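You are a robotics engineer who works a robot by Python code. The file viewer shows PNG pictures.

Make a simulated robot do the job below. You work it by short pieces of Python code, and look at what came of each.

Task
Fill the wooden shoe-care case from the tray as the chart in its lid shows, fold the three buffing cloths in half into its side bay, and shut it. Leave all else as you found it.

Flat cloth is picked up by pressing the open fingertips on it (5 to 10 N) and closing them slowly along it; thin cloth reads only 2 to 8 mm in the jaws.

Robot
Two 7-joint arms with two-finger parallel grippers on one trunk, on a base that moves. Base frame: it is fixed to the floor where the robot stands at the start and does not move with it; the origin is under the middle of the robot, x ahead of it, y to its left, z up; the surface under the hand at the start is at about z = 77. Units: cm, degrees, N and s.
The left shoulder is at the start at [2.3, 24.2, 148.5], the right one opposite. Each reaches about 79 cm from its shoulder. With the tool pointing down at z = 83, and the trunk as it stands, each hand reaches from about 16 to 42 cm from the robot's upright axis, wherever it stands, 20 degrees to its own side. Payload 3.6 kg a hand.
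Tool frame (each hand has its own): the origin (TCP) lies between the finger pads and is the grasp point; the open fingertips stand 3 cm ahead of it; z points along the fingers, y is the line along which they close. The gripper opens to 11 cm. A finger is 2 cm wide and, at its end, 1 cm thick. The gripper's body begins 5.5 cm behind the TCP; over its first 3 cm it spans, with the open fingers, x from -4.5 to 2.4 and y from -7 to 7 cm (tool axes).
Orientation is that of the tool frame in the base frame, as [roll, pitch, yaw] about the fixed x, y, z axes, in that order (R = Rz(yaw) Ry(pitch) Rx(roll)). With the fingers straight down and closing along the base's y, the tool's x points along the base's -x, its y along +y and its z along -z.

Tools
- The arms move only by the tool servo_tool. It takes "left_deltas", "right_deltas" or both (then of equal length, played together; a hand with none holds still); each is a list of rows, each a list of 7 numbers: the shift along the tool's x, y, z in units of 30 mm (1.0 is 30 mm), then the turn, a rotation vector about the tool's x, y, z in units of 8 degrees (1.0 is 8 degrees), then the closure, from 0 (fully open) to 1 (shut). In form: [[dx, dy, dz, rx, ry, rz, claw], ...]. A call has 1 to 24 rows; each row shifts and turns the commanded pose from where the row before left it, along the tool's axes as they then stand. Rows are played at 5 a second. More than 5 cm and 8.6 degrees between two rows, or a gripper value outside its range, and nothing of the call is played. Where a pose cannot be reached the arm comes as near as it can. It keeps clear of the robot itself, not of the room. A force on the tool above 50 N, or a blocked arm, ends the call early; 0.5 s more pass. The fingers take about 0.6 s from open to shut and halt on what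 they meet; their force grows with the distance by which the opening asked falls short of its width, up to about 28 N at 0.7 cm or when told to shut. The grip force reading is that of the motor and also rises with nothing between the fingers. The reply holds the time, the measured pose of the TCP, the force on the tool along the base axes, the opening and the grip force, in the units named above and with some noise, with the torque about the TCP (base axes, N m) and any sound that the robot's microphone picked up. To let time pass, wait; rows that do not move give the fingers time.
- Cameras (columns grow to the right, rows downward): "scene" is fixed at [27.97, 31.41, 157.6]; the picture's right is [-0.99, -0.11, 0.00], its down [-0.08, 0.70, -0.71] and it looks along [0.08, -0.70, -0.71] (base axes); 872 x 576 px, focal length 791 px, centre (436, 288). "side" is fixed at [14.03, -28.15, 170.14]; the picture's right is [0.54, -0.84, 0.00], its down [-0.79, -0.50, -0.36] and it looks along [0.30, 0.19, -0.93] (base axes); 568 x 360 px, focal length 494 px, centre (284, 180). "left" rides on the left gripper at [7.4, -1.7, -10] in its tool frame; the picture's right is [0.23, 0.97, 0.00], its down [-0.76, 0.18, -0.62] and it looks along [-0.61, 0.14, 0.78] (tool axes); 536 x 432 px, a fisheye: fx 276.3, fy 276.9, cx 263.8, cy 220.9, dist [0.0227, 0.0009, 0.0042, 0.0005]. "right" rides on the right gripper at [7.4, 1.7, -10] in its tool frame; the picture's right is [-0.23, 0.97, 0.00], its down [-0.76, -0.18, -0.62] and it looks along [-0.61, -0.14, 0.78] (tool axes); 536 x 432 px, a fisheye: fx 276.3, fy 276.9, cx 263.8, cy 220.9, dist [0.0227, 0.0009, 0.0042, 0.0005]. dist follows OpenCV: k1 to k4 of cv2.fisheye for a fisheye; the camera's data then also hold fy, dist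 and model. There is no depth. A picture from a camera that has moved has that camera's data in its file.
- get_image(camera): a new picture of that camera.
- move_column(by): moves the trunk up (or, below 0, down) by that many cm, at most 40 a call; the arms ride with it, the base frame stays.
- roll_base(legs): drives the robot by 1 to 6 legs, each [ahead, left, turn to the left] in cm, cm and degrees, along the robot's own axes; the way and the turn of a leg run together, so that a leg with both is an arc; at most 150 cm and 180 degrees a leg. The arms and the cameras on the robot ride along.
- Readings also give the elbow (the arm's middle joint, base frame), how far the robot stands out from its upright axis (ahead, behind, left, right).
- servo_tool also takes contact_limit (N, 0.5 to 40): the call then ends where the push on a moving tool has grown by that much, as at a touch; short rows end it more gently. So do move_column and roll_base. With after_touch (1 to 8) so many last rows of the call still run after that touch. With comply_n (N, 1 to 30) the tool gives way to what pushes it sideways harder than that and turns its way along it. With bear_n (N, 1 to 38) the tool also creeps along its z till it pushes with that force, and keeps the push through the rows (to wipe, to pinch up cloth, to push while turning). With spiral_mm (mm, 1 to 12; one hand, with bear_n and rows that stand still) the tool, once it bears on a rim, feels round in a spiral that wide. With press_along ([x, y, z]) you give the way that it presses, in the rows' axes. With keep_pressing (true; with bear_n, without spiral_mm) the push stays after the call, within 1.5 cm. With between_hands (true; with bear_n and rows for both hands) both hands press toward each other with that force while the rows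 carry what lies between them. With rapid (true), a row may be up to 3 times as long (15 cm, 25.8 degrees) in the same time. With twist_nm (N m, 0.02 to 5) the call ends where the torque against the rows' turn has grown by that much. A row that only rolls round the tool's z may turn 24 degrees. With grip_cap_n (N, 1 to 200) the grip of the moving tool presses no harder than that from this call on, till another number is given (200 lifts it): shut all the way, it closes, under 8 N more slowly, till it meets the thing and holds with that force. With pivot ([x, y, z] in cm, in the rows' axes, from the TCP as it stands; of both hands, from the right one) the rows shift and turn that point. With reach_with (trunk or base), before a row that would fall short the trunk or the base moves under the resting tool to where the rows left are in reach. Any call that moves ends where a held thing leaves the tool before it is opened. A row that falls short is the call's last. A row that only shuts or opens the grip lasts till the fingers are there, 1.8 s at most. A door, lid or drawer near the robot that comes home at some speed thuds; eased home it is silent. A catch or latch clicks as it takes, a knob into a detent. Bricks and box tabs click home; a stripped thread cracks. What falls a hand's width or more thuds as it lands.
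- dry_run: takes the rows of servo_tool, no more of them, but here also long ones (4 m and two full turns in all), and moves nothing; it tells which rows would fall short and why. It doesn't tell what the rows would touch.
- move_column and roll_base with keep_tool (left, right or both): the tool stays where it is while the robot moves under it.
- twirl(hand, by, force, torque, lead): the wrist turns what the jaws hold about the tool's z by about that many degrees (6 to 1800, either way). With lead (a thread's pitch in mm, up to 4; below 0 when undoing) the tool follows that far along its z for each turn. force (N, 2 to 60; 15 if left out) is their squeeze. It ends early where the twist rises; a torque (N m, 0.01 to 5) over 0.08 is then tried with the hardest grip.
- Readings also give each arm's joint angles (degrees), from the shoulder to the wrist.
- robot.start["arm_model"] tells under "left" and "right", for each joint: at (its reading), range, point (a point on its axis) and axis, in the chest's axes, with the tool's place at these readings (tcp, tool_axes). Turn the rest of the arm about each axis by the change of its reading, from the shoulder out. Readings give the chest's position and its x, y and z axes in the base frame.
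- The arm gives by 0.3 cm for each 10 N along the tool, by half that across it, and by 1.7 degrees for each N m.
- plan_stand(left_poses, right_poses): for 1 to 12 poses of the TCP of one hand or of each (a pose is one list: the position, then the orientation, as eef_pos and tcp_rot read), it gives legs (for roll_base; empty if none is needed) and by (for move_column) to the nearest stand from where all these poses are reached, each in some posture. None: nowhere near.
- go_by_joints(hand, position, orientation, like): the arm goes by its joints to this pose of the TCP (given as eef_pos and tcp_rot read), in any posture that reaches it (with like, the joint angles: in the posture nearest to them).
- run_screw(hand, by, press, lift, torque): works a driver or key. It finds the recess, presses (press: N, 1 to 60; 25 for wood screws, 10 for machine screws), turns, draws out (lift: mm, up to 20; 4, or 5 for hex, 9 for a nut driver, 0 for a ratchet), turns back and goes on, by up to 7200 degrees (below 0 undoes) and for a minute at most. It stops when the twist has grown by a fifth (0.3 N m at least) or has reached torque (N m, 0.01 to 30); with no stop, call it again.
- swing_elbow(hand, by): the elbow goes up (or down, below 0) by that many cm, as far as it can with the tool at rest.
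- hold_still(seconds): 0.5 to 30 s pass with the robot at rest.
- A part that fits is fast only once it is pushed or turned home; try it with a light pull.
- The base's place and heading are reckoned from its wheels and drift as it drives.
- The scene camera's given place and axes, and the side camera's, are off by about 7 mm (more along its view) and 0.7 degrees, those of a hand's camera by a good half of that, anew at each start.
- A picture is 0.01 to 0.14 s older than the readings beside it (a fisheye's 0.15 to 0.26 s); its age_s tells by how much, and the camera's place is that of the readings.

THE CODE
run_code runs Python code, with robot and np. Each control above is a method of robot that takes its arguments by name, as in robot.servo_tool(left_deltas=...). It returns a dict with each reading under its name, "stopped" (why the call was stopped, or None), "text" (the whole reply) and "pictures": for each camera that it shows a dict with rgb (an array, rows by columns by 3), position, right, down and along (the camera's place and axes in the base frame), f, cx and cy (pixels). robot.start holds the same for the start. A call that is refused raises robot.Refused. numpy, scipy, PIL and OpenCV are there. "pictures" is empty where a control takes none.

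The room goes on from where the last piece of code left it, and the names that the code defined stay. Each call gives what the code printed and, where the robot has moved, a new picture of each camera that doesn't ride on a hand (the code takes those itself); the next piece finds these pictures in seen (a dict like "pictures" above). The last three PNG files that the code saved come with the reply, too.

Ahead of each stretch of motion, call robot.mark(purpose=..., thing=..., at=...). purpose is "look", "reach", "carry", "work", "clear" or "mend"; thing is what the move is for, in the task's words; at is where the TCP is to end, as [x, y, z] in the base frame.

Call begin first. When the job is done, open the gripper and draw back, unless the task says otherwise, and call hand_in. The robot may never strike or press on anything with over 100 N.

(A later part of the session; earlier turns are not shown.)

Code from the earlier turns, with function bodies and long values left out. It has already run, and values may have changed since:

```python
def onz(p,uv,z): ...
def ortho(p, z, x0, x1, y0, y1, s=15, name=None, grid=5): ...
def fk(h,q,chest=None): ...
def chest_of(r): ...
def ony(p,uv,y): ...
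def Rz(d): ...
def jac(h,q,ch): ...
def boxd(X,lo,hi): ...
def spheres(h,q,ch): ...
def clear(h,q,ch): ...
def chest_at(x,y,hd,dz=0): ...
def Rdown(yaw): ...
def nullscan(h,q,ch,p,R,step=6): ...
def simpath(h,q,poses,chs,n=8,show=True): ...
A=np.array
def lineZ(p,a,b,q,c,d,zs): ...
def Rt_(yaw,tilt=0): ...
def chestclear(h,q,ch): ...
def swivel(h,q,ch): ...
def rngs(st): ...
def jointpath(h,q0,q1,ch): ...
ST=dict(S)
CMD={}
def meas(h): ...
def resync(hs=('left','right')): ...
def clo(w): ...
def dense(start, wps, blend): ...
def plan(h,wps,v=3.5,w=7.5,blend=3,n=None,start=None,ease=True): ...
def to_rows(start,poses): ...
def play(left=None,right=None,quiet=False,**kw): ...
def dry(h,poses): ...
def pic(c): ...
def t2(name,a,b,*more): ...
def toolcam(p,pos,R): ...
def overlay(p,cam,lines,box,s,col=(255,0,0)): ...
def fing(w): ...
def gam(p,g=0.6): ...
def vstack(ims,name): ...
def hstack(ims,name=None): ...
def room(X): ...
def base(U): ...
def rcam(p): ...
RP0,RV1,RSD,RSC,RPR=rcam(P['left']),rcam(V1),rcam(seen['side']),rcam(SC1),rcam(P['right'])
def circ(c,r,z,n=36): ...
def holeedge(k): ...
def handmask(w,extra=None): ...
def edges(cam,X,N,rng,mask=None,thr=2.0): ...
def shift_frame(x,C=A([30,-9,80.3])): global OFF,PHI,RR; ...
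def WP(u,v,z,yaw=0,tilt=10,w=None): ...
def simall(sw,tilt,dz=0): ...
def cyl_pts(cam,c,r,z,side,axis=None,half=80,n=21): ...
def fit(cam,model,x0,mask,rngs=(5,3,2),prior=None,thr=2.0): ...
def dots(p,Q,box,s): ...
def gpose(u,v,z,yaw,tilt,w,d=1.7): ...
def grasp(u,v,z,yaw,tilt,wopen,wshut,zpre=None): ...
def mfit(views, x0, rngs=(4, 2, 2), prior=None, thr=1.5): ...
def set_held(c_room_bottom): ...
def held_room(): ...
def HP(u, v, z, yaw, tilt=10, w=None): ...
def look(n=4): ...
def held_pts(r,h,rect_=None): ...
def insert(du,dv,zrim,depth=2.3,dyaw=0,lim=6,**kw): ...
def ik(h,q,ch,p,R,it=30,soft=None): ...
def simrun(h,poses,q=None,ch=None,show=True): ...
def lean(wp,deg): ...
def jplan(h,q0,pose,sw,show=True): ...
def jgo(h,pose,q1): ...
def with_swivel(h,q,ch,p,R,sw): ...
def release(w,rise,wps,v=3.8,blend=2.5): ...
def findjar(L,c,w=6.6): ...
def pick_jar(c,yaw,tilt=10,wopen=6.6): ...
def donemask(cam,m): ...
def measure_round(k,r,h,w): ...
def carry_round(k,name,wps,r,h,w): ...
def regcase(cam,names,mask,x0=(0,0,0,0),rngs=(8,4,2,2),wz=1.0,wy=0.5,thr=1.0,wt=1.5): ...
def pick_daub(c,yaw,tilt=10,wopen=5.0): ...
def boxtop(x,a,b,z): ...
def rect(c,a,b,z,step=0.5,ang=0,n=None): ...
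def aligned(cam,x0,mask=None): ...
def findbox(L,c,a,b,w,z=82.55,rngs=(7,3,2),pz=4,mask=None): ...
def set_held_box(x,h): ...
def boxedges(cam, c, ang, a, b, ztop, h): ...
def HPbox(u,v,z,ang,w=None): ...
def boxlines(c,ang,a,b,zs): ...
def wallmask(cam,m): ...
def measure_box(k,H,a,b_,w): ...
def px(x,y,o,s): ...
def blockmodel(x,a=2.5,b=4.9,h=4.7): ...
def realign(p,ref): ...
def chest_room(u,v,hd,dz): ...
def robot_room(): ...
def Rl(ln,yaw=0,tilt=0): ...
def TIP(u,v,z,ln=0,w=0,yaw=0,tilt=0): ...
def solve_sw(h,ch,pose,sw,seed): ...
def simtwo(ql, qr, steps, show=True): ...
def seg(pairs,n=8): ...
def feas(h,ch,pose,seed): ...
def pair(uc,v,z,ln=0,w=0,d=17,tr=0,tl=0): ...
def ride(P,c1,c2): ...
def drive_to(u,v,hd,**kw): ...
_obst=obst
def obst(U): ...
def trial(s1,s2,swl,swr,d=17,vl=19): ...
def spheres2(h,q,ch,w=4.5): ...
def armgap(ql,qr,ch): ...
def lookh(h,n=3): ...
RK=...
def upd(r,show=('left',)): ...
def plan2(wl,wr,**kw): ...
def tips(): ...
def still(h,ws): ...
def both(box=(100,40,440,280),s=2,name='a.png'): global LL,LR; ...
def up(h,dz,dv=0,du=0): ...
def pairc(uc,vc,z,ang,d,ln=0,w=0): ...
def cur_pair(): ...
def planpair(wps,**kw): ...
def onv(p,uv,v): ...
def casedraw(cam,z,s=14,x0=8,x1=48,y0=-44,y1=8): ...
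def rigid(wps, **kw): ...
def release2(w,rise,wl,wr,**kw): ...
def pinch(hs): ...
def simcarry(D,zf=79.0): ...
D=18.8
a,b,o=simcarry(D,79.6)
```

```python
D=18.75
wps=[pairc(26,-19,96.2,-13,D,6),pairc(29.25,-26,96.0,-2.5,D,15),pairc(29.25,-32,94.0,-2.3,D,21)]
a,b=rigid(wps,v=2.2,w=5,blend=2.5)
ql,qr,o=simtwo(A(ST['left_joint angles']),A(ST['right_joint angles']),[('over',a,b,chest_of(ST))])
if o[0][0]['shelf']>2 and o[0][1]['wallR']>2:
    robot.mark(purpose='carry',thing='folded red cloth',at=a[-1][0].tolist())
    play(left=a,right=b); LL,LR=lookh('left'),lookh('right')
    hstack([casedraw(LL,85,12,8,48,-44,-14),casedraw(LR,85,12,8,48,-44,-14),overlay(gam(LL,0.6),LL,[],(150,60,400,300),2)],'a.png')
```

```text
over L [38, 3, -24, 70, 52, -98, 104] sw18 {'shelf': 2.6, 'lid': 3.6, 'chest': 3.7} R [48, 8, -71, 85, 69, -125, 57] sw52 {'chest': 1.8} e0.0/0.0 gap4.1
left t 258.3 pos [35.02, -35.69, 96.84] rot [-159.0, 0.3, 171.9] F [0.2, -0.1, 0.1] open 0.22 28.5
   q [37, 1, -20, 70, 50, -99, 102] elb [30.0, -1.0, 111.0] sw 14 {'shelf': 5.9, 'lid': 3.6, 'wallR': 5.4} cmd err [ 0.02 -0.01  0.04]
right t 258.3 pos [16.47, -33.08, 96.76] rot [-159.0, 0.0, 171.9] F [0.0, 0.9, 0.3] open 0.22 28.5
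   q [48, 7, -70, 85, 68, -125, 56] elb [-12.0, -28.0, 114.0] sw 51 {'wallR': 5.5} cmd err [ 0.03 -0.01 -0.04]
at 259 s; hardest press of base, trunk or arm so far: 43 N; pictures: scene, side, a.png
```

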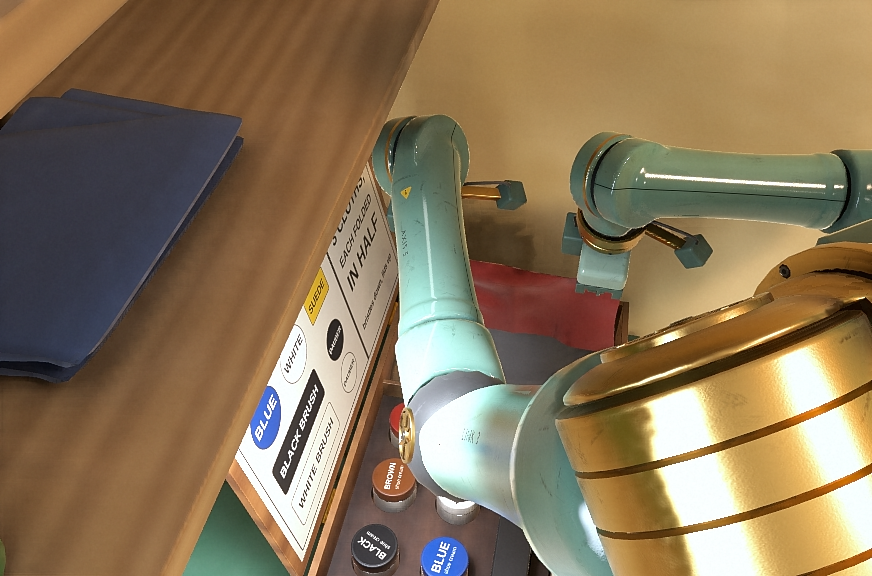

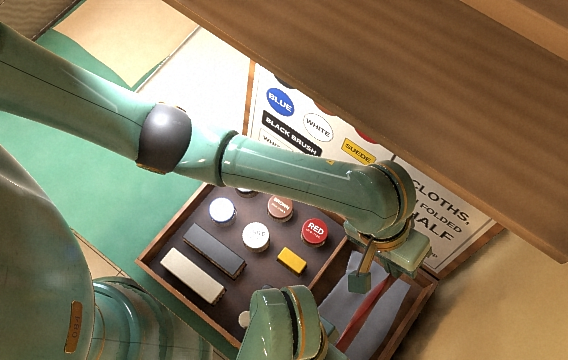

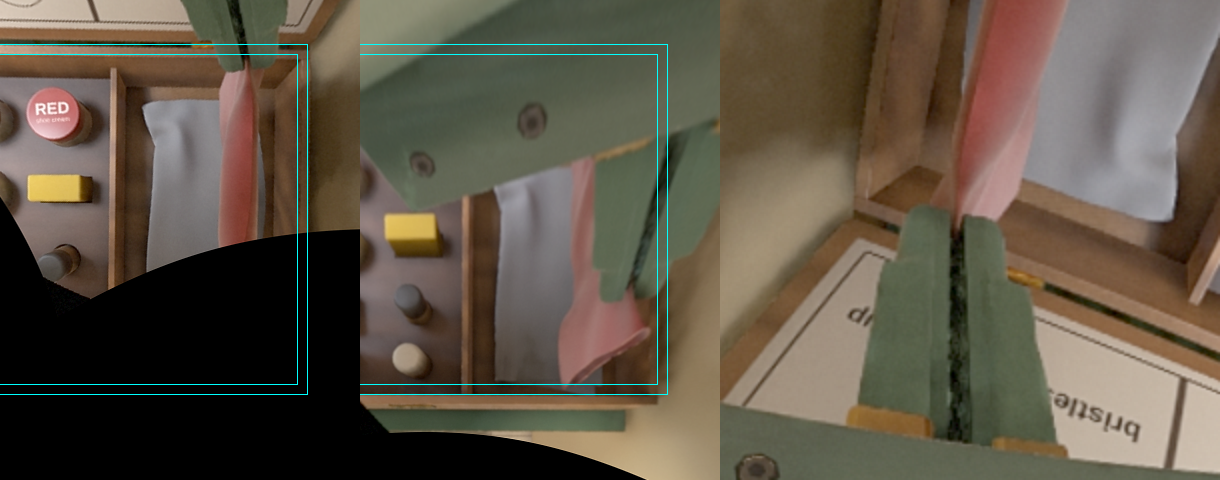

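```python
def lay(uc,D,dz,vend=-26.9,name=''):
    wps=[pairc(uc,-36,91.7+dz,-1.6,D,24),pairc(uc,-37.6,89.2+dz,-1.3,D,25),pairc(uc,-31.6,85.1+dz,-1.3,D,20),pairc(uc,vend-1.1,81.3+dz,-1.3,D,16),pairc(uc,vend,79.0+dz,-1.3,D,15)]
    a,b=rigid(wps,v=1.3,w=4,blend=1.2)
    ql,qr,o=simtwo(A(ST['left_joint angles']),A(ST['right_joint angles']),[('lay',a,b,chest_of(ST))])
    if o[0][0]['shelf']>2 and o[0][1]['wallR']>0.5 and o[0][0]['lid']>0.7 and max(o[0][2])<0.2:
        robot.mark(purpose='work',thing='lay the folded %s cloth flat in the side bay'%name,at=a[-1][0].tolist())
        play(left=a,right=b,contact_limit=8); print(tips()); both((60,0,500,290),2)
lay(29.3,D,0.7,name='red')
```

```text
lay L [34, 4, -29, 50, 44, -74, 91] sw23 {'lid': 0.9, 'wallR': 1.2, 'case': 1.1} R [41, 0, -79, 61, 52, -92, 42] sw52 {'wallR': 1.6, 'case': 1.1} e0.0/0.0 gap4.1
left t 268.0 pos [35.56, -30.75, 82.63] rot [-165.0, 0.2, 173.2] F [-0.2, -0.2, 0.2] open 0.22 28.7
   q [33, 2, -24, 50, 41, -75, 90] elb [29.0, 1.0, 110.0] sw 17 {'lid': 0.9, 'case': 1.1} cmd err [ 0.03 -0.    0.03]
right t 268.0 pos [16.94, -28.43, 82.63] rot [-165.3, 0.1, 173.0] F [-0.1, 0.6, 0.6] open 0.22 27.9
   q [40, 0, -78, 62, 51, -92, 41] elb [-10.0, -23.0, 111.0] sw 50 {'case': 1.1} cmd err [0.02 0.02 0.03]
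[array([ 38.72, -27.11,  79.73]), array([ 19.95, -26.65,  79.73])]
at 268 s; hardest press of base, trunk or arm so far: 43 N; pictures: scene, side, a.png
```

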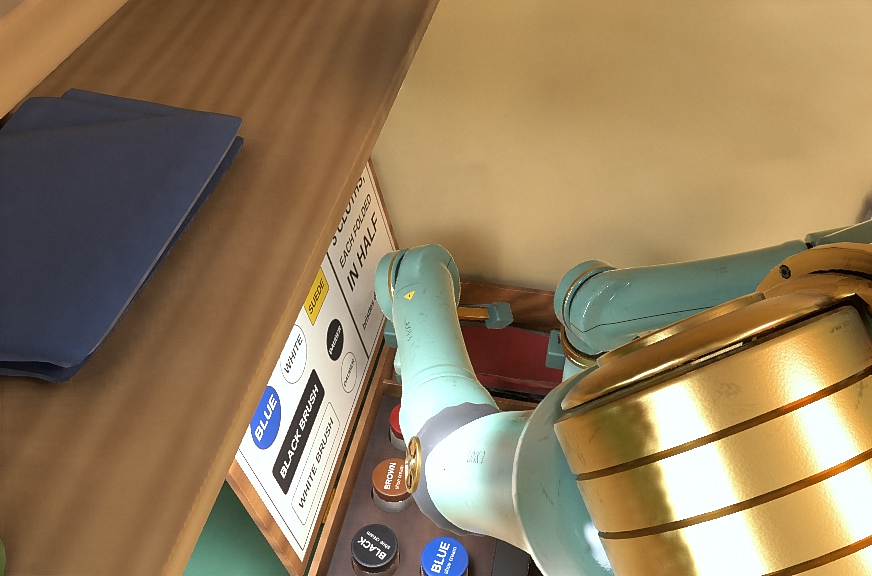

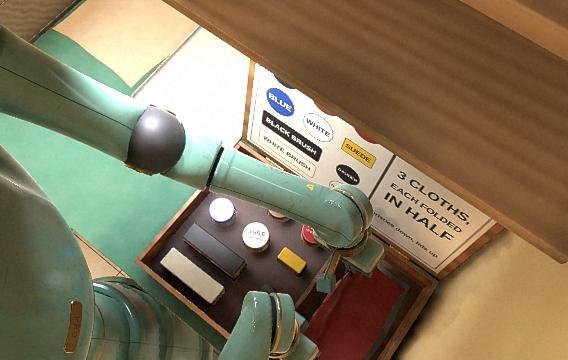

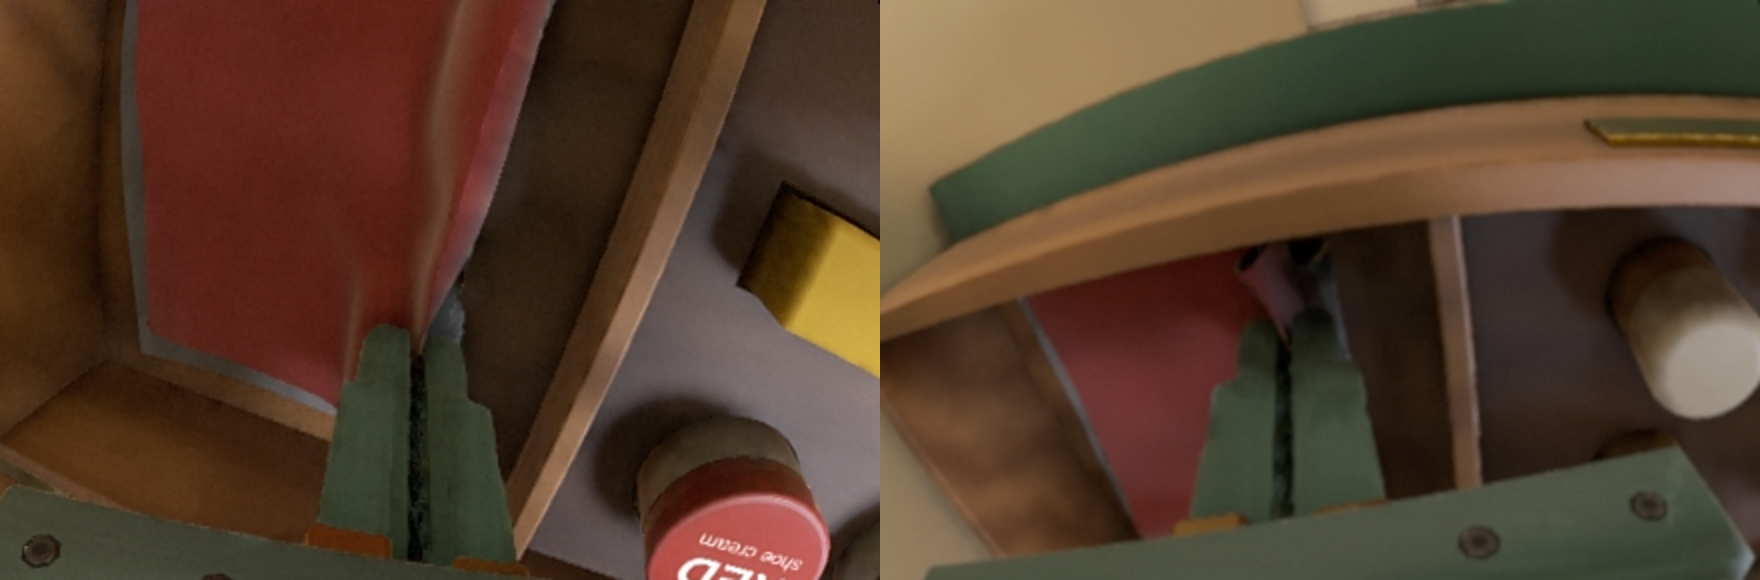

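```python
a,b=release2(1.5,7,[TIP(31.5,-17,90.5,0,4.2,-18)],[TIP(14,-17,90.5,0,4.5,-18)],v=2.2,blend=2.5)
ql,qr,o=simtwo(A(ST['left_joint angles']),A(ST['right_joint angles']),[('out',a,b,chest_of(ST))])
s1=A(robot_room()); s2=A([-4,30,-33,s1[3]]); c1m=chest_room(*s1); chs=[chest_room(*(s1*(1-s)+s2*s)) for s in np.linspace(0,1,7)[1:]]; RD=[ride((a[-1],b[-1]),c1m,c) for c in chs]
ql,qr,o2=simtwo(ql,qr,[('drive',[r[0] for r in RD],[r[1] for r in RD],chs)])
if o[0][0]['shelf']>2 and o[0][1]['wallR']>2 and max(o[0][2])<0.2 and o[0][3]>1 and o2[0][0]['lid']>2:
    robot.mark(purpose='clear',thing='red cloth in the bay',at=a[-1][0].tolist())
    play(left=a,right=b,quiet=True); LL=lookh('left'); im1=casedraw(LL,78.7,20,12,46,-42,-18)
    robot.mark(purpose='reach',thing='beige buffing cloth',at=base([46.3,46.5,80.2]).tolist())
    drive_to(-4,30,-33); LL=lookh('left')
    hstack([im1,ortho(LL,77.4,25,72,0,64,14)],'a.png')
```

```text
out L [17, 0, -20, 95, 60, -141, 112] sw6 {'lid': 0.9, 'case': 1.1, 'chest': 3.2} R [30, 10, -66, 102, 77, -130, 81] sw36 {'case': 1.1} e0.0/0.0 gap2.2
   drive L [18, 2, -21, 97, 62, -141, 114] sw8 {'chest': 3.3} R [31, 10, -66, 103, 77, -131, 81] sw35 {} e0.0/0.0 gap2.2
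base [ -4.3  29.4 -32.4 -13.2] t 278.6
at 279 s; hardest press of base, trunk or arm so far: 43 N; pictures: scene, side, a.png
```

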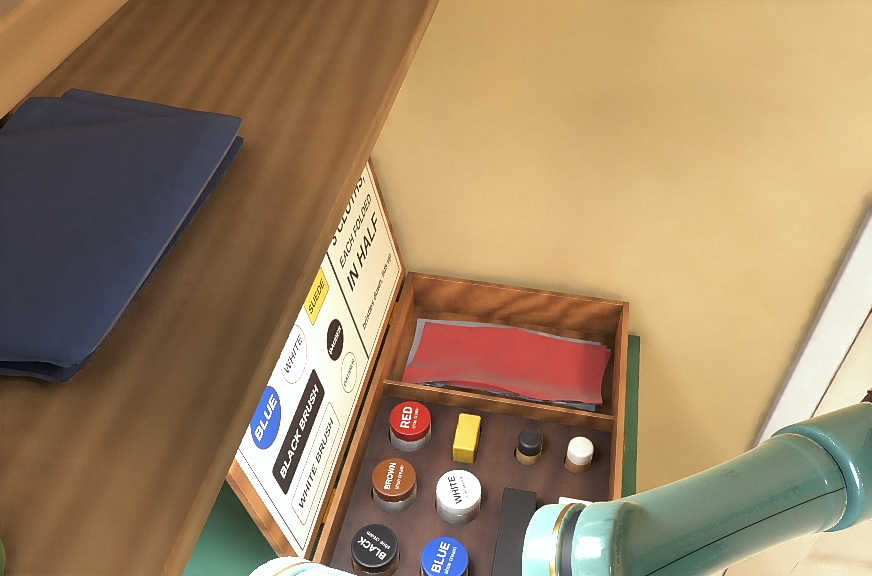

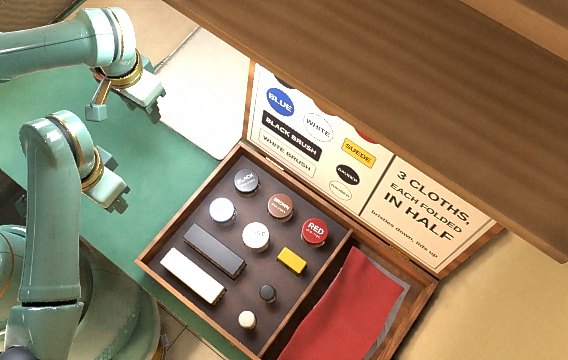

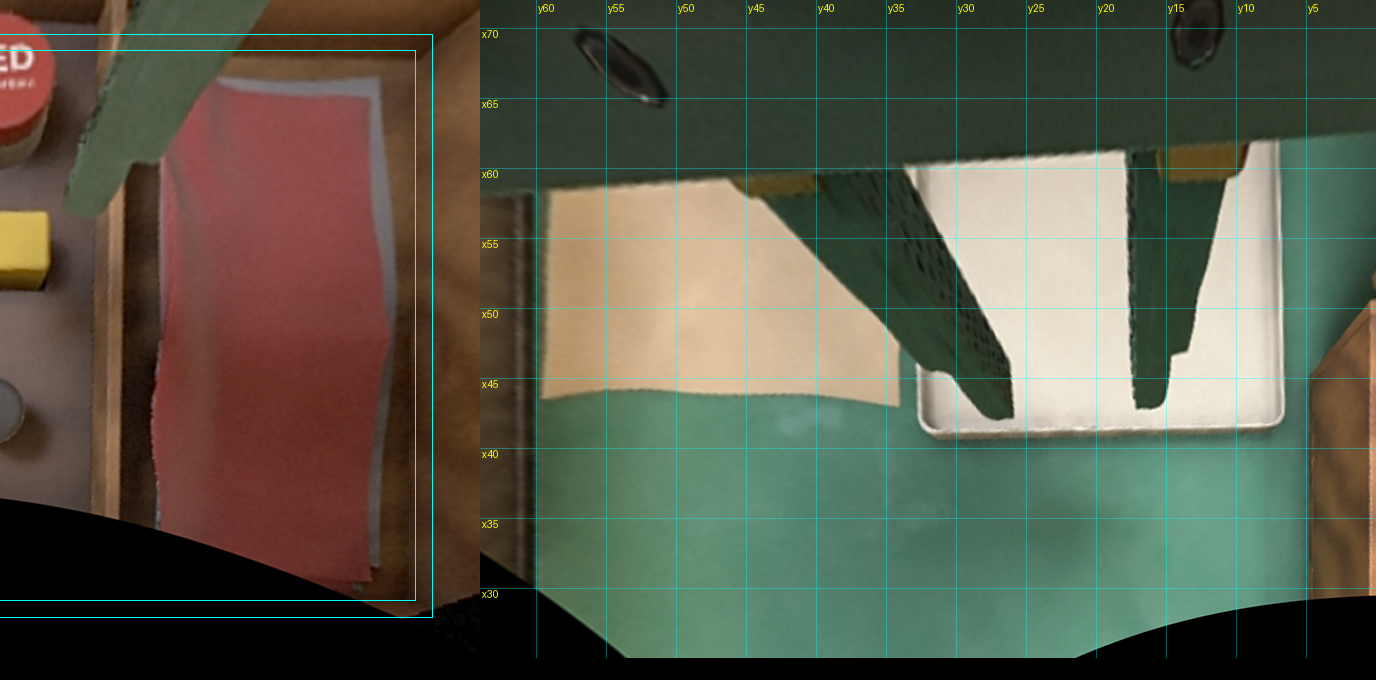

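```python
ch=chest_of(ST)
a=plan('left',[TIP(39,30,88,0,4.0,-20),TIP(47.3,46.6,81,0,4.0,-90),TIP(47.3,46.6,77.7,0,4.0,-90)],v=3.2,blend=2); b=plan('right',[TIP(18,5,90,0,4.5,0),TIP(19,-3,90,0,4.5,0)],v=3.5); b=b+[b[-1]]*(len(a)-len(b))
a2=plan('left',[TIP(19,46,77.6,0,0,-90)],start=a[-1],v=2); a3=plan('left',[TIP(19,46,80,0,4,-90),TIP(27,37,80,0,4,0),TIP(27,37,77.6,0,4,0)],start=a2[-1]); a4=plan('left',[TIP(27,13,77.6,0,0,0)],start=a3[-1],v=2); a5=plan('left',[TIP(27,13,80,0,4,0),TIP(35.8,22,82,0,4.5,0)],start=a4[-1])
ql,qr,o=simtwo(A(ST['left_joint angles']),A(ST['right_joint angles']),[('reach',a,b,ch)]+[(n,x,[b[-1]]*len(x),ch) for n,x in(('pull1',a2),('re',a3),('pull2',a4),('next',a5))])
q_=A(ST['left_joint angles'])
for x in (a,a2,a3,a4):
    q_,_,_=simrun('left',x,q_,show=False); print(room(fk('left',q_,ch)[2][3]).round())
```

```text
reach L [7, 40, -20, 77, 66, -85, -26] sw62 {'cabinet': 2.9} R [32, 29, -55, 103, 80, -118, 62] sw51 {} e0.0/0.0 gap3.0
   pull1 L [-34, 37, -25, 117, 35, -81, 4] sw59 {'cabinet': 2.9} R [32, 29, -55, 103, 80, -118, 62] sw51 {} e0.0/0.0 gap34.3
   re L [-20, 1, -3, 107, 32, -102, 67] sw0 {'chest': 1.7} R [32, 29, -55, 103, 80, -118, 62] sw51 {} e0.0/0.0 gap27.4
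   pull2 L [13, -8, -32, 70, 30, -101, 96] sw-1 {'case': 1.8, 'chest': -2.8} R [32, 29, -55, 103, 80, -118, 62] sw51 {} e0.0/0.0 gap4.1
   next L [12, 7, -25, 87, 48, -115, 94] sw13 {'case': 2.6, 'chest': -1.0} R [32, 29, -55, 103, 80, -118, 62] sw51 {} e0.0/0.0 gap4.1
[ 25.  62. 111.]
[ 10.  70. 113.]
[  4.  54. 105.]
[ 15.  39. 106.]
at 279 s; hardest press of base, trunk or arm so far: 43 N; pictures: none, as the robot has not moved
```

```python
def mark3(p,pts,box,s):
    im=overlay(gam(p,0.7),p,pts,box,s); return im
cols=[[(u,v,z) for z in (40,77,100,120)] for u,v in [(0,70),(10,70),(20,70),(10,78)]]
hstack([mark3(RP0,cols,(380,0,536,432),2),mark3(RV1,cols,(380,0,536,432),2),mark3(LL,cols,(380,0,536,432),2),mark3(RK,cols,(380,0,536,432),2)],'a.png')
```

```text
at 279 s; hardest press of base, trunk or arm so far: 43 N; pictures: a.png
```

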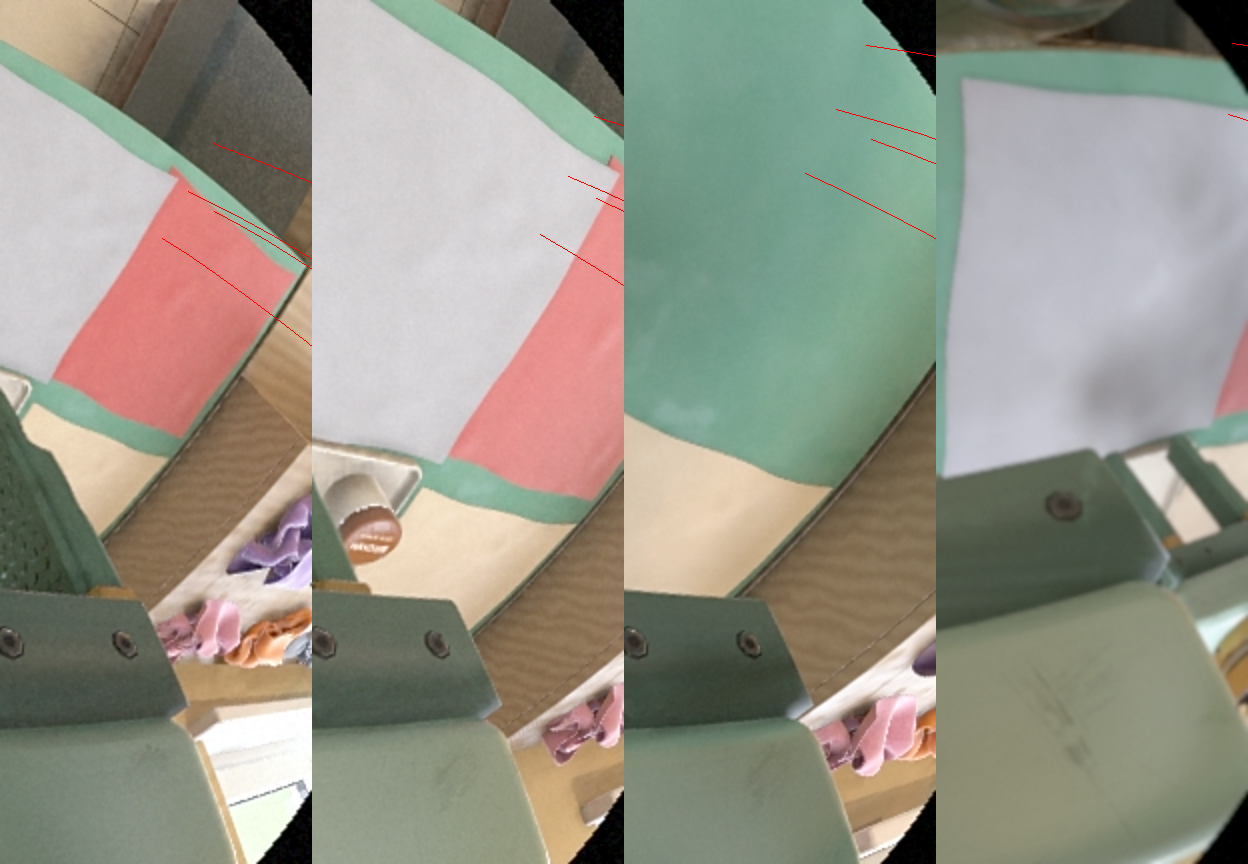

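```python
robot.mark(purpose='reach',thing='beige buffing cloth',at=a[-1][0].tolist())
play(left=a,right=b,quiet=True); resync()
LL0=lookh('left')
PW=[4.0]*5+[3.5,3.0,2.5,2.0,1.6,1.25,0,0,0]
robot.mark(purpose='work',thing='pinch the beige cloth',at=a[-1][0].tolist())
pinch(['left']); z0=tips()[0][2]
pl=plan('left',[TIP(47.1,46.6,z0+0.55,0,0,-90),TIP(37,46.5,z0+0.55,0,0,-90)],v=1.6,blend=0.3)
robot.mark(purpose='carry',thing='beige buffing cloth, to where both hands reach it',at=base([19,46,80.6]).tolist())
play(left=pl)
LL=lookh('left'); hstack([overlay(LL0,LL0,[],(0,0,536,290),1),overlay(LL,LL,[],(0,0,536,290),1)],'a.png')
```

```text
left_mean force : [-2.24, 0.42, 6.13]
   right_mean force : [0.16, 0.48, 0.37]
left t 287.6 pos [51.28, 40.92, 80.2] rot [-179.6, 0.0, 84.0] F [-3.9, -0.6, 5.8] open 0.22 28.2
   q [7, 40, -21, 76, 66, -84, -27] elb [31.0, 58.0, 111.0] sw 62 {'cabinet': 2.9} cmd err [-0.05 -0.07 -0.58]
left t 289.7 pos [41.18, 41.94, 80.41] rot [179.6, -0.1, 84.4] F [0.3, -0.1, 0.2] open 0.22 27.9
   q [-10, 43, -21, 97, 59, -82, -12] elb [27.0, 64.0, 112.0] sw 69 {'cabinet': 3.0} cmd err [ 0.07  0.04 -0.34]
at 290 s; hardest press of base, trunk or arm so far: 43 N; pictures: scene, side, a.png
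```

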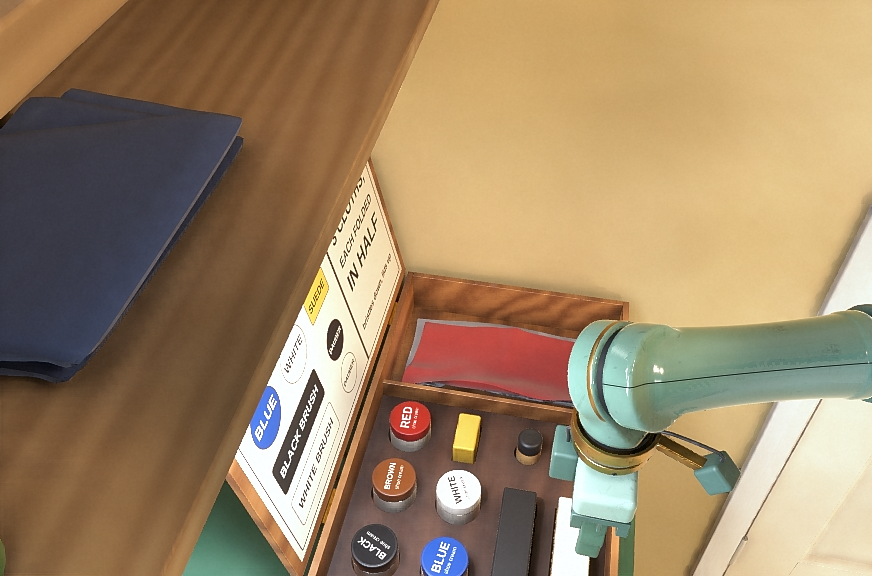

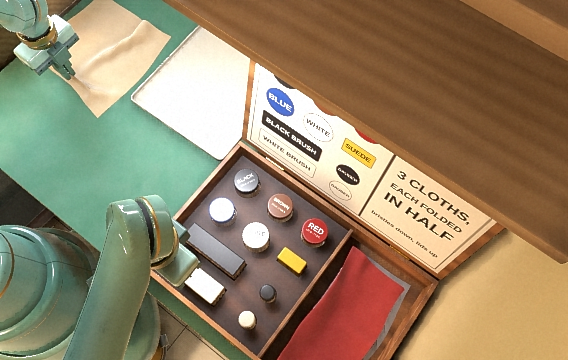

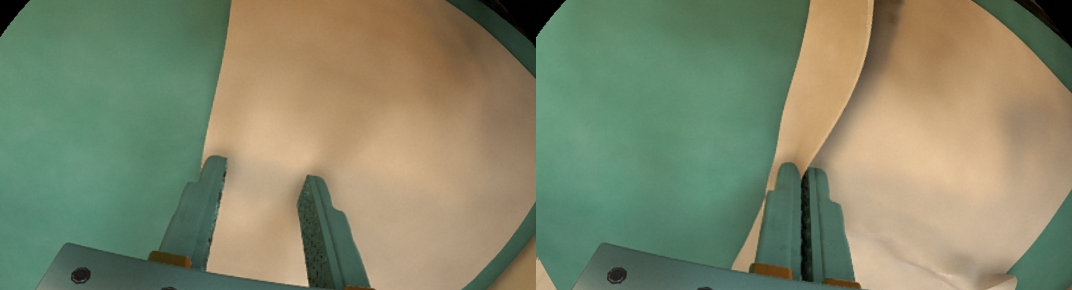

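```python
def sidepic():
    ps=[pic('side') for i in range(3)]; q=dict(RSD); q['rgb']=np.mean([p['rgb'] for p in ps],0).astype(np.uint8); return q
SDn=sidepic()
hstack([ortho(SDn,77.6,24,68,26,66,18),ortho(LL,77.3,24,68,26,66,18)],'a.png')
```

```text
at 290 s; hardest press of base, trunk or arm so far: 43 N; pictures: a.png
```

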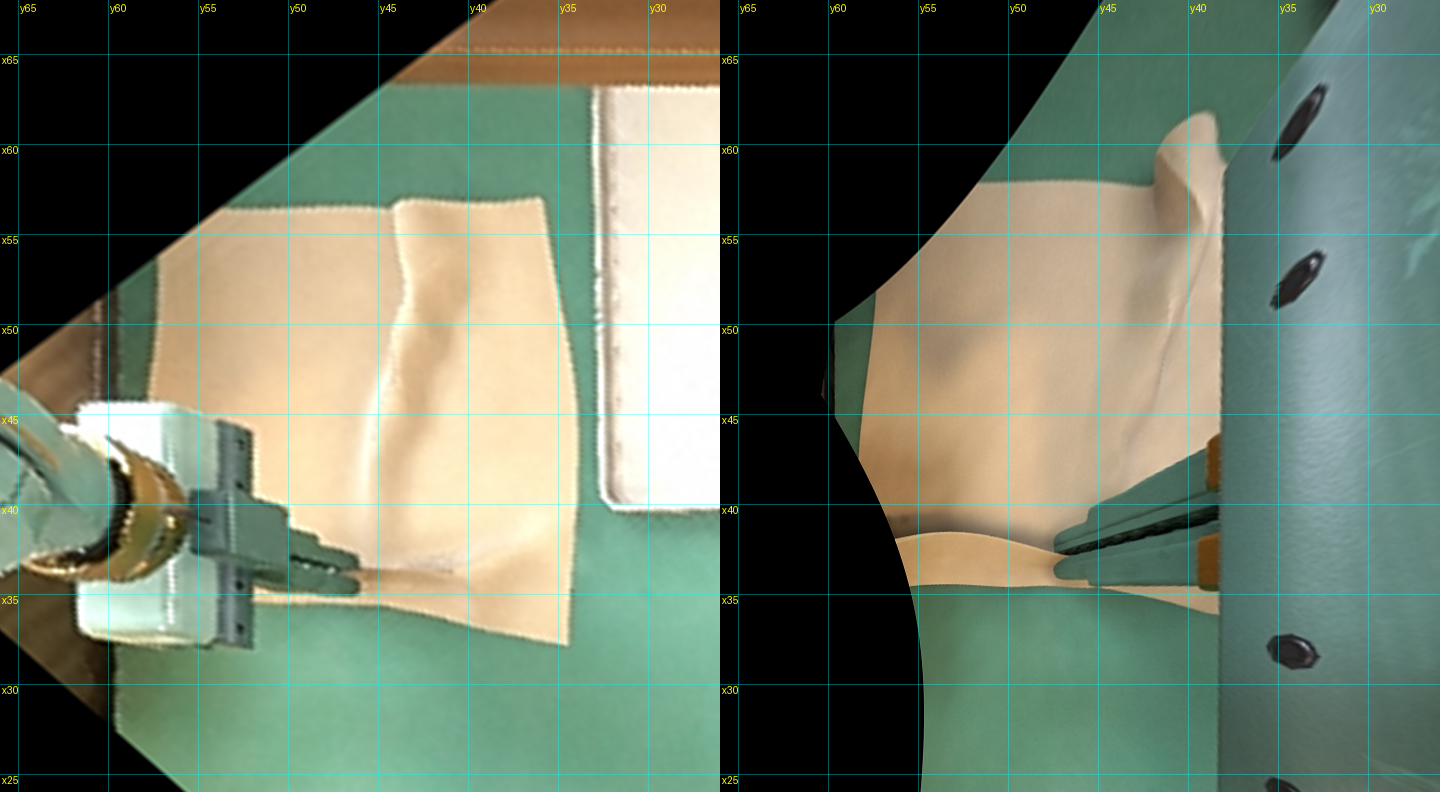

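```python
def obst(U):
    o=_obst(U); o['shelf']=boxd(U,[36.0,-45,126.5],[80,70,135]); o['cabinet']=np.minimum(boxd(U,[28.5,60.2,0],[80,120,91]),boxd(U,[30,65,0],[80,120,98])); return o
def simW(sA,uc,show=True):
    ch=chest_of(ST); ql,qr=A(ST['left_joint angles']),A(ST['right_joint angles']); R0=CMD['right']
    E=lambda q,c,h='left':room(fk(h,q,c)[2][3]).round()
    a=plan('left',[TIP(uc-8,46.5,77.7,0,0,-90)],v=1.6); a2=plan('left',[TIP(uc-8,46.5,81,0,4.5,-90),TIP(uc-3,47,84,0,4.5,-20),TIP(uc,51.5,84,0,4.5,35)],start=a[-1])
    ql,qr,o=simtwo(ql,qr,[('pull',a,[R0]*len(a),ch),('up',a2,[R0]*len(a2),ch)]); print(E(ql,ch))
    s1=A(robot_room()); s2=A([*sA,s1[3]]); c1m=chest_room(*s1); chs=[chest_room(*(s1*(1-s)+s2*s)) for s in np.linspace(0,1,9)[1:]]; RD=[ride((R0,),c1m,c)[0] for c in chs]
    ql,qr,o=simtwo(ql,qr,[('turn',[a2[-1]]*8,RD,chs)]); cA=chs[-1]; print(E(ql,cA),room(RD[-1][0]).round())
    P0_=pairc(uc,45.5,77.3,90,16,0,4.5); Ph=pairc(uc,45.5,82,90,16,0,4.5); P1_=pairc(29,43,95.5,85,19)
    ql,qr,o=simtwo(ql,qr,[('reach',*seg([(a2[-1],RD[-1]),Ph,P0_],12),cA)]); print(E(ql,cA),E(qr,cA,'right'))
    ql,qr,o=simtwo(ql,qr,[('lift',*seg([P0_,pairc(uc-1,45,88,90,19),P1_],10),cA)]); print(E(ql,cA),E(qr,cA,'right'))
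    s3=A([-2.8,8,-54,s1[3]]); chs=[chest_room(*(s2*(1-s)+s3*s)) for s in np.linspace(0,1,11)[1:]]; RD=[ride(P1_,cA,c) for c in chs]; print([room(r[0]).round(1) for r in RD[-1]])
    D=19
    ql,qr,o=simtwo(ql,qr,[('drive',[r[0] for r in RD],[r[1] for r in RD],chs),('over',*seg([RD[-1],pairc(29.15,-26,96,-2.5,D,15),pairc(29.15,-37.6,90.5,-1.5,D,25)],10),chs[-1]),('lay',*seg([pairc(29.15,-37.6,90.5,-1.5,D,25),pairc(29.15,-27.1,80.3,-1.5,D,15)]),chs[-1])])
simW((-3,30.5,8),37)
```

```text
pull L [-21, 43, -22, 109, 50, -82, -3] sw71 {'cabinet': 3.2} R [33, 29, -56, 103, 81, -117, 62] sw52 {} e0.0/0.0 gap34.3
   up L [-22, 26, 13, 110, 64, -109, 100] sw46 {'cabinet': 2.4} R [33, 29, -56, 103, 81, -117, 62] sw52 {} e0.0/0.0 gap34.3
[ 11.  65. 109.]
   turn L [21, 7, -26, 81, 53, -116, 91] sw17 {'cabinet': 2.4} R [33, 30, -56, 104, 81, -118, 63] sw52 {} e0.0/0.0 gap14.7
[  9.  59. 106.] [36. 21. 93.]
   reach L [20, 2, -18, 66, 37, -99, 128] sw10 {'cabinet': 1.5, 'chest': 3.4} R [41, -5, -71, 47, 60, -83, -5] sw46 {'chest': 3.6} e0.0/0.0 gap1.8
[  9.  57. 106.] [ 23.  15. 111.]
   lift L [6, -13, -5, 116, 57, -161, 147] sw-14 {'cabinet': 1.4, 'chest': -4.0} R [43, 14, -72, 108, 93, -133, 52] sw48 {} e1.1/0.0 gap2.2
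[  3.  49. 105.] [ 25.   5. 112.]
[array([ 32. , -10.7,  98.5]), array([ 14.5, -18.1,  98.5])]
   drive L [6, -16, -3, 116, 51, -158, 141] sw-18 {'shelf': 3.7, 'chest': -5.3} R [43, 14, -72, 108, 93, -133, 52] sw48 {} e1.1/0.0 gap3.9
   over L [46, -3, -25, 47, 44, -76, 92] sw17 {'shelf': 3.0, 'lid': 2.8, 'wallR': 0.7, 'chest': -3.9} R [51, 10, -75, 77, 59, -109, 46] sw58 {'wallR': 1.2} e0.0/0.0 gap3.8
   lay L [34, 4, -29, 52, 44, -76, 93] sw22 {'lid': 1.0, 'wallR': 1.8, 'case': 1.7} R [42, 3, -80, 66, 53, -95, 44] sw53 {'wallR': 2.3, 'case': 1.7} e0.0/0.0 gap4.4
at 290 s; hardest press of base, trunk or arm so far: 43 N; pictures: none, as the robot has not moved
```

```python
uc=37
a=plan('left',[TIP(uc-7.7,46.5,77.7,0,0,-90)],v=1.4)
robot.mark(purpose='carry',thing='beige buffing cloth, to where both hands reach it',at=a[-1][0].tolist())
play(left=a,quiet=True)
pl=still('left',[2,3,4.0]); pl+=plan('left',[TIP(uc-7.7,46.5,81,0,4.5,-90),TIP(uc-3,47,84,0,4.5,-20),TIP(uc,51,84,0,4.5,35)],start=pl[-1],w=8.2,blend=2)
q,wst,e=simrun('left',pl)
robot.mark(purpose='clear',thing='beige buffing cloth',at=pl[-1][0].tolist())
play(left=pl)
LL=lookh('left'); SDn=sidepic()
hstack([ortho(SDn,77.6,20,56,26,66,18),ortho(LL,77.3,20,56,26,66,18)],'a.png')
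```

```text
sim left 21 rows q [-21, 24, 13, 111, 63, -111, 100] elb [17.0, 62.0, 108.0] sw 44 e0.0 {'cabinet': 2.7}
left t 296.8 pos [41.55, 46.44, 86.72] rot [179.9, 0.2, -150.7] F [-0.2, -0.3, -0.2] open 4.53 0.1
   q [-21, 24, 13, 110, 62, -110, 100] elb [17.0, 62.0, 108.0] sw 43 {'cabinet': 2.5} cmd err [-0.01  0.07 -0.28]
at 297 s; hardest press of base, trunk or arm so far: 43 N; pictures: scene, side, a.png
```

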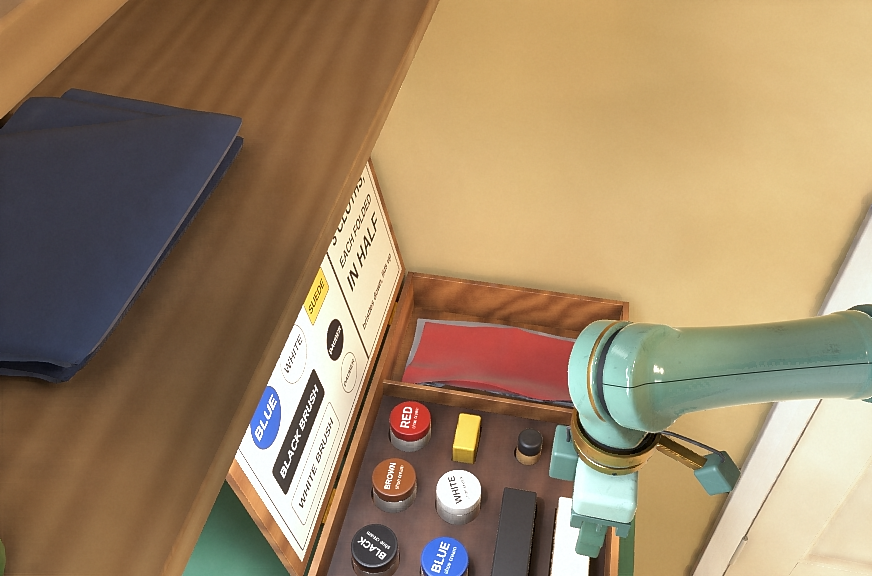

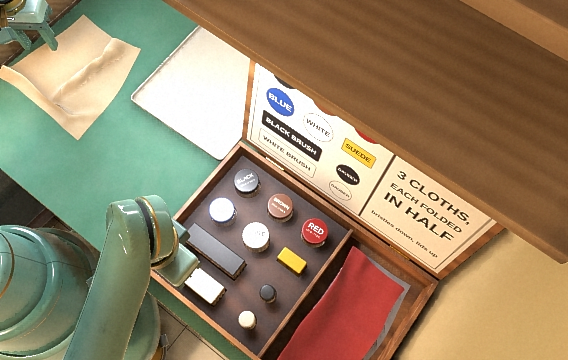

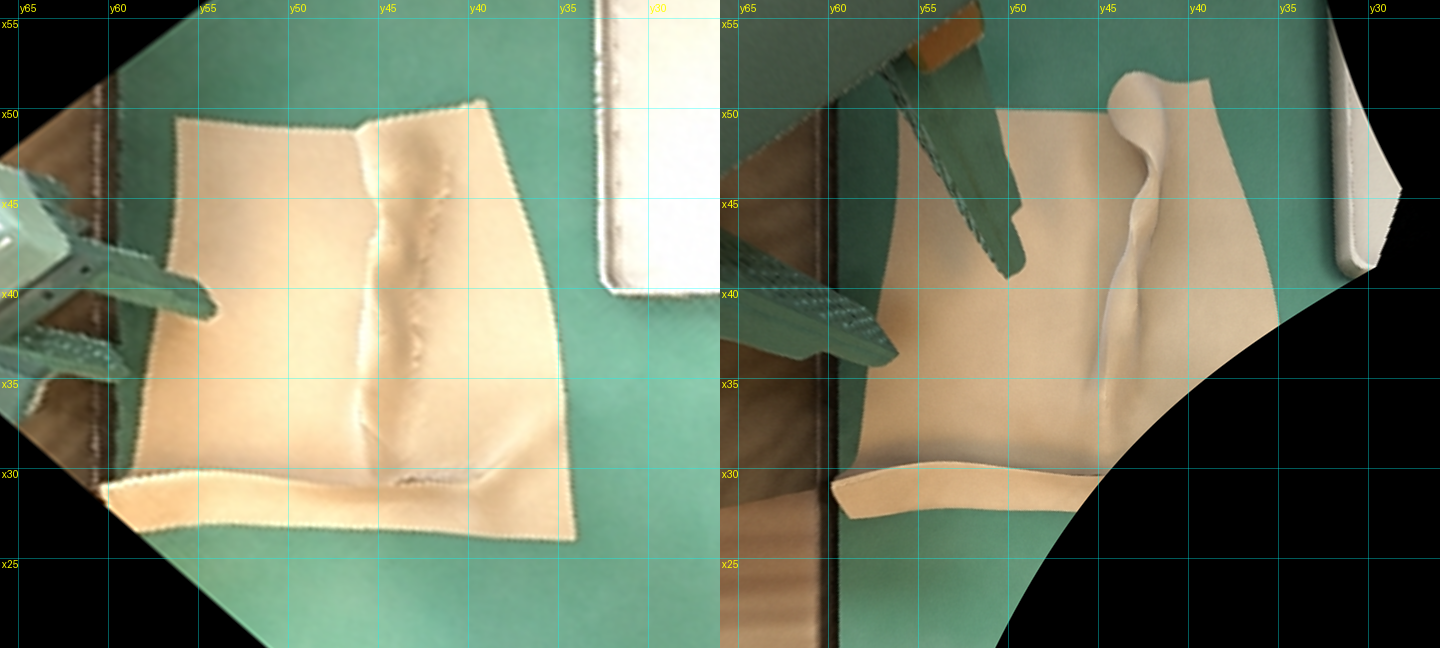

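```python
u0,v0,h0,_=robot_room()
for uv in [(160,320),(157,300),(150,352),(145,285)]: print([np.round(np.linalg.norm(onz(RSD,uv,z)[:2]-[u0,v0]),1) for z in (5,15,30)],np.degrees(np.arctan2(*(onz(RSD,uv,15)[:2]-[u0,v0])[::-1])).round()-round(h0))
PL=lambda z,w=4.5:TIP(37.3,54.2,z,0,w,83); PR=lambda z,w=4.5:TIP(39.0,38.3,z,0,w,100)
def simW2(sA,sw):
    ql,qr=A(ST['left_joint angles']),A(ST['right_joint angles']); R0=CMD['right']; L0=CMD['left']
    E=lambda q,c,h='left':room(fk(h,q,c)[2][3]).round()
    s1=A(robot_room()); s2=A([*sA,s1[3]]); c1m=chest_room(*s1); chs=[chest_room(*(s1*(1-s)+s2*s)) for s in np.linspace(0,1,9)[1:]]; RD=[ride((R0,),c1m,c)[0] for c in chs]
    ql,qr,o=simtwo(ql,qr,[('turn',[L0]*8,RD,chs)]); cA=chs[-1]
    ql,qr,o=simtwo(ql,qr,[('reach',*seg([(L0,RD[-1]),(PL(82),PR(82))],12),cA)])
    ql=min(nullscan('left',ql,cA,*PL(82)[:2],4),key=lambda x:abs(swivel('left',x,cA)-sw)); print(E(ql,cA))
    P1_=pairc(31,43,95.5,85,19)
    ql,qr,o=simtwo(ql,qr,[('down',*seg([(PL(82),PR(82)),(PL(77.3),PR(77.3))],4),cA),('lift',*seg([(PL(77.3),PR(77.3)),pairc(36,44.5,88,92,19),P1_],10),cA)]); print(E(ql,cA),E(qr,cA,'right'))
    s3=A([-2.8,8,-54,s1[3]]); chs=[chest_room(*(s2*(1-s)+s3*s)) for s in np.linspace(0,1,11)[1:]]; RD=[ride(P1_,cA,c) for c in chs]; print([room(r[0]).round(1) for r in RD[-1]])
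    D=19
    ql,qr,o=simtwo(ql,qr,[('drive',[r[0] for r in RD],[r[1] for r in RD],chs),('over',*seg([RD[-1],pairc(29.15,-26,96,-2.5,D,15),pairc(29.15,-37.6,90.5,-1.5,D,25)],10),chs[-1])])
simW2((-3,29.5,8),45)
```

```text
[np.float64(17.5), np.float64(20.0), np.float64(23.8)] -30.0
[np.float64(16.3), np.float64(18.5), np.float64(22.1)] -12.0
[np.float64(19.3), np.float64(21.5), np.float64(25.0)] -56.0
[np.float64(14.4), np.float64(15.9), np.float64(18.9)] 6.0
   turn L [21, 7, -25, 82, 52, -117, 89] sw16 {'cabinet': 2.7} R [33, 30, -56, 104, 81, -118, 63] sw52 {} e0.0/0.0 gap15.2
   reach L [19, 2, -13, 77, 42, -112, 124] sw7 {'cabinet': 0.7} R [45, -6, -70, 50, 65, -91, -11] sw46 {} e0.0/0.0 gap1.4
[ 11.  66. 110.]
   down L [31, 18, -48, 66, 59, -89, 133] sw45 {'cabinet': 0.4} R [46, -13, -73, 30, 63, -75, -23] sw49 {'chest': 2.1} e0.0/0.0 gap1.4
   lift L [15, 11, -20, 112, 84, -157, 170] sw16 {'cabinet': 0.6} R [47, 13, -73, 104, 92, -128, 48] sw52 {'chest': 3.7} e1.1/0.0 gap1.8
[  6.  60. 106.] [ 27.   5. 113.]
[array([ 33.8, -12. ,  98.5]), array([ 16.3, -19.4,  98.5])]
   drive L [21, 23, -31, 112, 87, -142, 170] sw32 {'shelf': 3.7, 'lid': 2.5} R [47, 13, -73, 104, 92, -128, 48] sw52 {} e1.4/0.0 gap4.4
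   over L [48, 1, -34, 48, 51, -74, 96] sw27 {'shelf': 3.0, 'lid': 2.8, 'wallR': 0.7} R [52, 11, -77, 77, 61, -108, 47] sw61 {'wallR': 1.2} e0.0/0.0 gap4.0
at 297 s; hardest press of base, trunk or arm so far: 43 N; pictures: none, as the robot has not moved
```

```python
def spheres(h,q,ch):
    t,Rt,pts,axs=fk(h,q,ch); out=[]
    for s in np.linspace(0,1,6): out.append((*(pts[1]*(1-s)+pts[3]*s),7.0 if s in(0,1) else 6))
    for s in np.linspace(0.2,1,5): out.append((*(pts[3]*(1-s)+pts[5]*s),6 if s==1 else 5))
    out.append((*(t-Rt[:,2]*14),4.5))
    sg=-1 if h=='left' else 1
    out.append((*(t+Rt@[7.9,1.8*sg,-10.7]),2.6))
    for y in (-4.5,0,4.5): out.append((*(t+Rt@[0,y,-7.8]),2.7))
    for y in (-1.3,1.3):
        for z in (-7.5,-10.5): out.append((*(t+Rt@[-3,y,z]),1.8))
    return np.array(out)
def simW2(sA,sw,P1_,Pm):
    ql,qr=A(ST['left_joint angles']),A(ST['right_joint angles']); R0=CMD['right']; L0=CMD['left']
    E=lambda q,c,h='left':room(fk(h,q,c)[2][3]).round()
    s1=A(robot_room()); s2=A([*sA,s1[3]]); c1m=chest_room(*s1); chs=[chest_room(*(s1*(1-s)+s2*s)) for s in np.linspace(0,1,9)[1:]]; RD=[ride((R0,),c1m,c)[0] for c in chs]
    ql,qr,o=simtwo(ql,qr,[('turn',[L0]*8,RD,chs)]); cA=chs[-1]
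    ql,qr,o=simtwo(ql,qr,[('reach',*seg([(L0,RD[-1]),(PL(82),PR(82))],12),cA)])
    if sw: ql=min(nullscan('left',ql,cA,*PL(82)[:2],4),key=lambda x:abs(swivel('left',x,cA)-sw)); print(E(ql,cA))
    ql,qr,o=simtwo(ql,qr,[('down',*seg([(PL(82),PR(82)),(PL(77.3),PR(77.3))],4),cA),('lift',*seg([(PL(77.3),PR(77.3)),Pm,P1_],10),cA)]); print(E(ql,cA),E(qr,cA,'right'))
    s3=A([-2.8,8,-54,s1[3]]); chs=[chest_room(*(s2*(1-s)+s3*s)) for s in np.linspace(0,1,11)[1:]]; RD=[ride(P1_,cA,c) for c in chs]; print([room(r[0]).round(1) for r in RD[-1]])
    D=19
    ql,qr,o=simtwo(ql,qr,[('drive',[r[0] for r in RD],[r[1] for r in RD],chs),('over',*seg([RD[-1],pairc(29.15,-26,96,-2.5,D,15),pairc(29.15,-37.6,90.5,-1.5,D,25)],10),chs[-1])])
simW2((-2,30,10),40,pairc(30,42,95.5,62,19),pairc(36.5,44.5,88,88,19))
```

```text
turn L [21, 5, -26, 82, 52, -117, 90] sw15 {} R [33, 30, -56, 104, 81, -118, 63] sw52 {} e0.0/0.0 gap15.0
   reach L [19, 1, -15, 77, 41, -113, 124] sw6 {'cabinet': 1.4, 'chest': 3.6} R [43, -1, -69, 58, 66, -94, -6] sw46 {} e0.0/0.0 gap0.5
[ 11.  65. 109.]
   down L [30, 16, -47, 66, 58, -91, 133] sw42 {'cabinet': 1.1} R [43, -6, -72, 43, 62, -81, -16] sw48 {'chest': 3.6} e0.0/0.0 gap0.5
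   lift L [32, 21, -43, 105, 92, -142, 156] sw38 {'shelf': 3.1, 'cabinet': 1.1} R [40, 14, -74, 114, 93, -137, 84] sw46 {} e0.0/0.0 gap1.1
[ 12.  67. 110.] [ 26.   5. 111.]
[array([ 31.5, -15.8,  98.5]), array([ 12.5, -15.2,  98.5])]
   drive L [34, 23, -46, 105, 92, -138, 156] sw42 {'shelf': 2.5} R [40, 14, -74, 114, 93, -137, 84] sw46 {} e0.0/0.0 gap3.7
   over L [49, 2, -38, 48, 53, -73, 97] sw31 {'shelf': 2.8, 'lid': 3.5, 'wallR': 0.7} R [50, 10, -74, 77, 58, -110, 46] sw57 {'wallR': 1.2} e0.0/0.0 gap3.6
at 297 s; hardest press of base, trunk or arm so far: 43 N; pictures: none, as the robot has not moved
```

```python
robot.mark(purpose='reach',thing='beige buffing cloth',at=base([37.3,54.2,80.3]).tolist())
r=drive_to(-2,30,10,keep_tool='left'); upd(r,show=('left','right'))
LL=lookh('left'); ortho(LL,77.3,20,56,26,66,18,'a.png')
```

```text
base [ -2.3  30.2  11.9 -13.3] t 303.4
left t 303.4 pos [41.1, 47.53, 86.74] rot [-179.8, 0.3, -149.1] F [0.1, 0.0, 0.0] open 4.53 0.1
   q [20, 4, -25, 80, 49, -116, 88] elb [13.0, 56.0, 106.0] sw 13 {'cabinet': 3.0} cmd err [0. 0. 0.]
right t 303.4 pos [39.1, 18.45, 93.02] rot [179.9, -0.2, -142.0] F [0.0, 0.4, 0.3] open 4.31 0.1
   q [33, 30, -56, 103, 81, -117, 62] elb [23.0, -6.0, 112.0] sw 52 {} cmd err [0. 0. 0.]
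at 303 s; hardest press of base, trunk or arm so far: 43 N; pictures: scene, side, a.png
```

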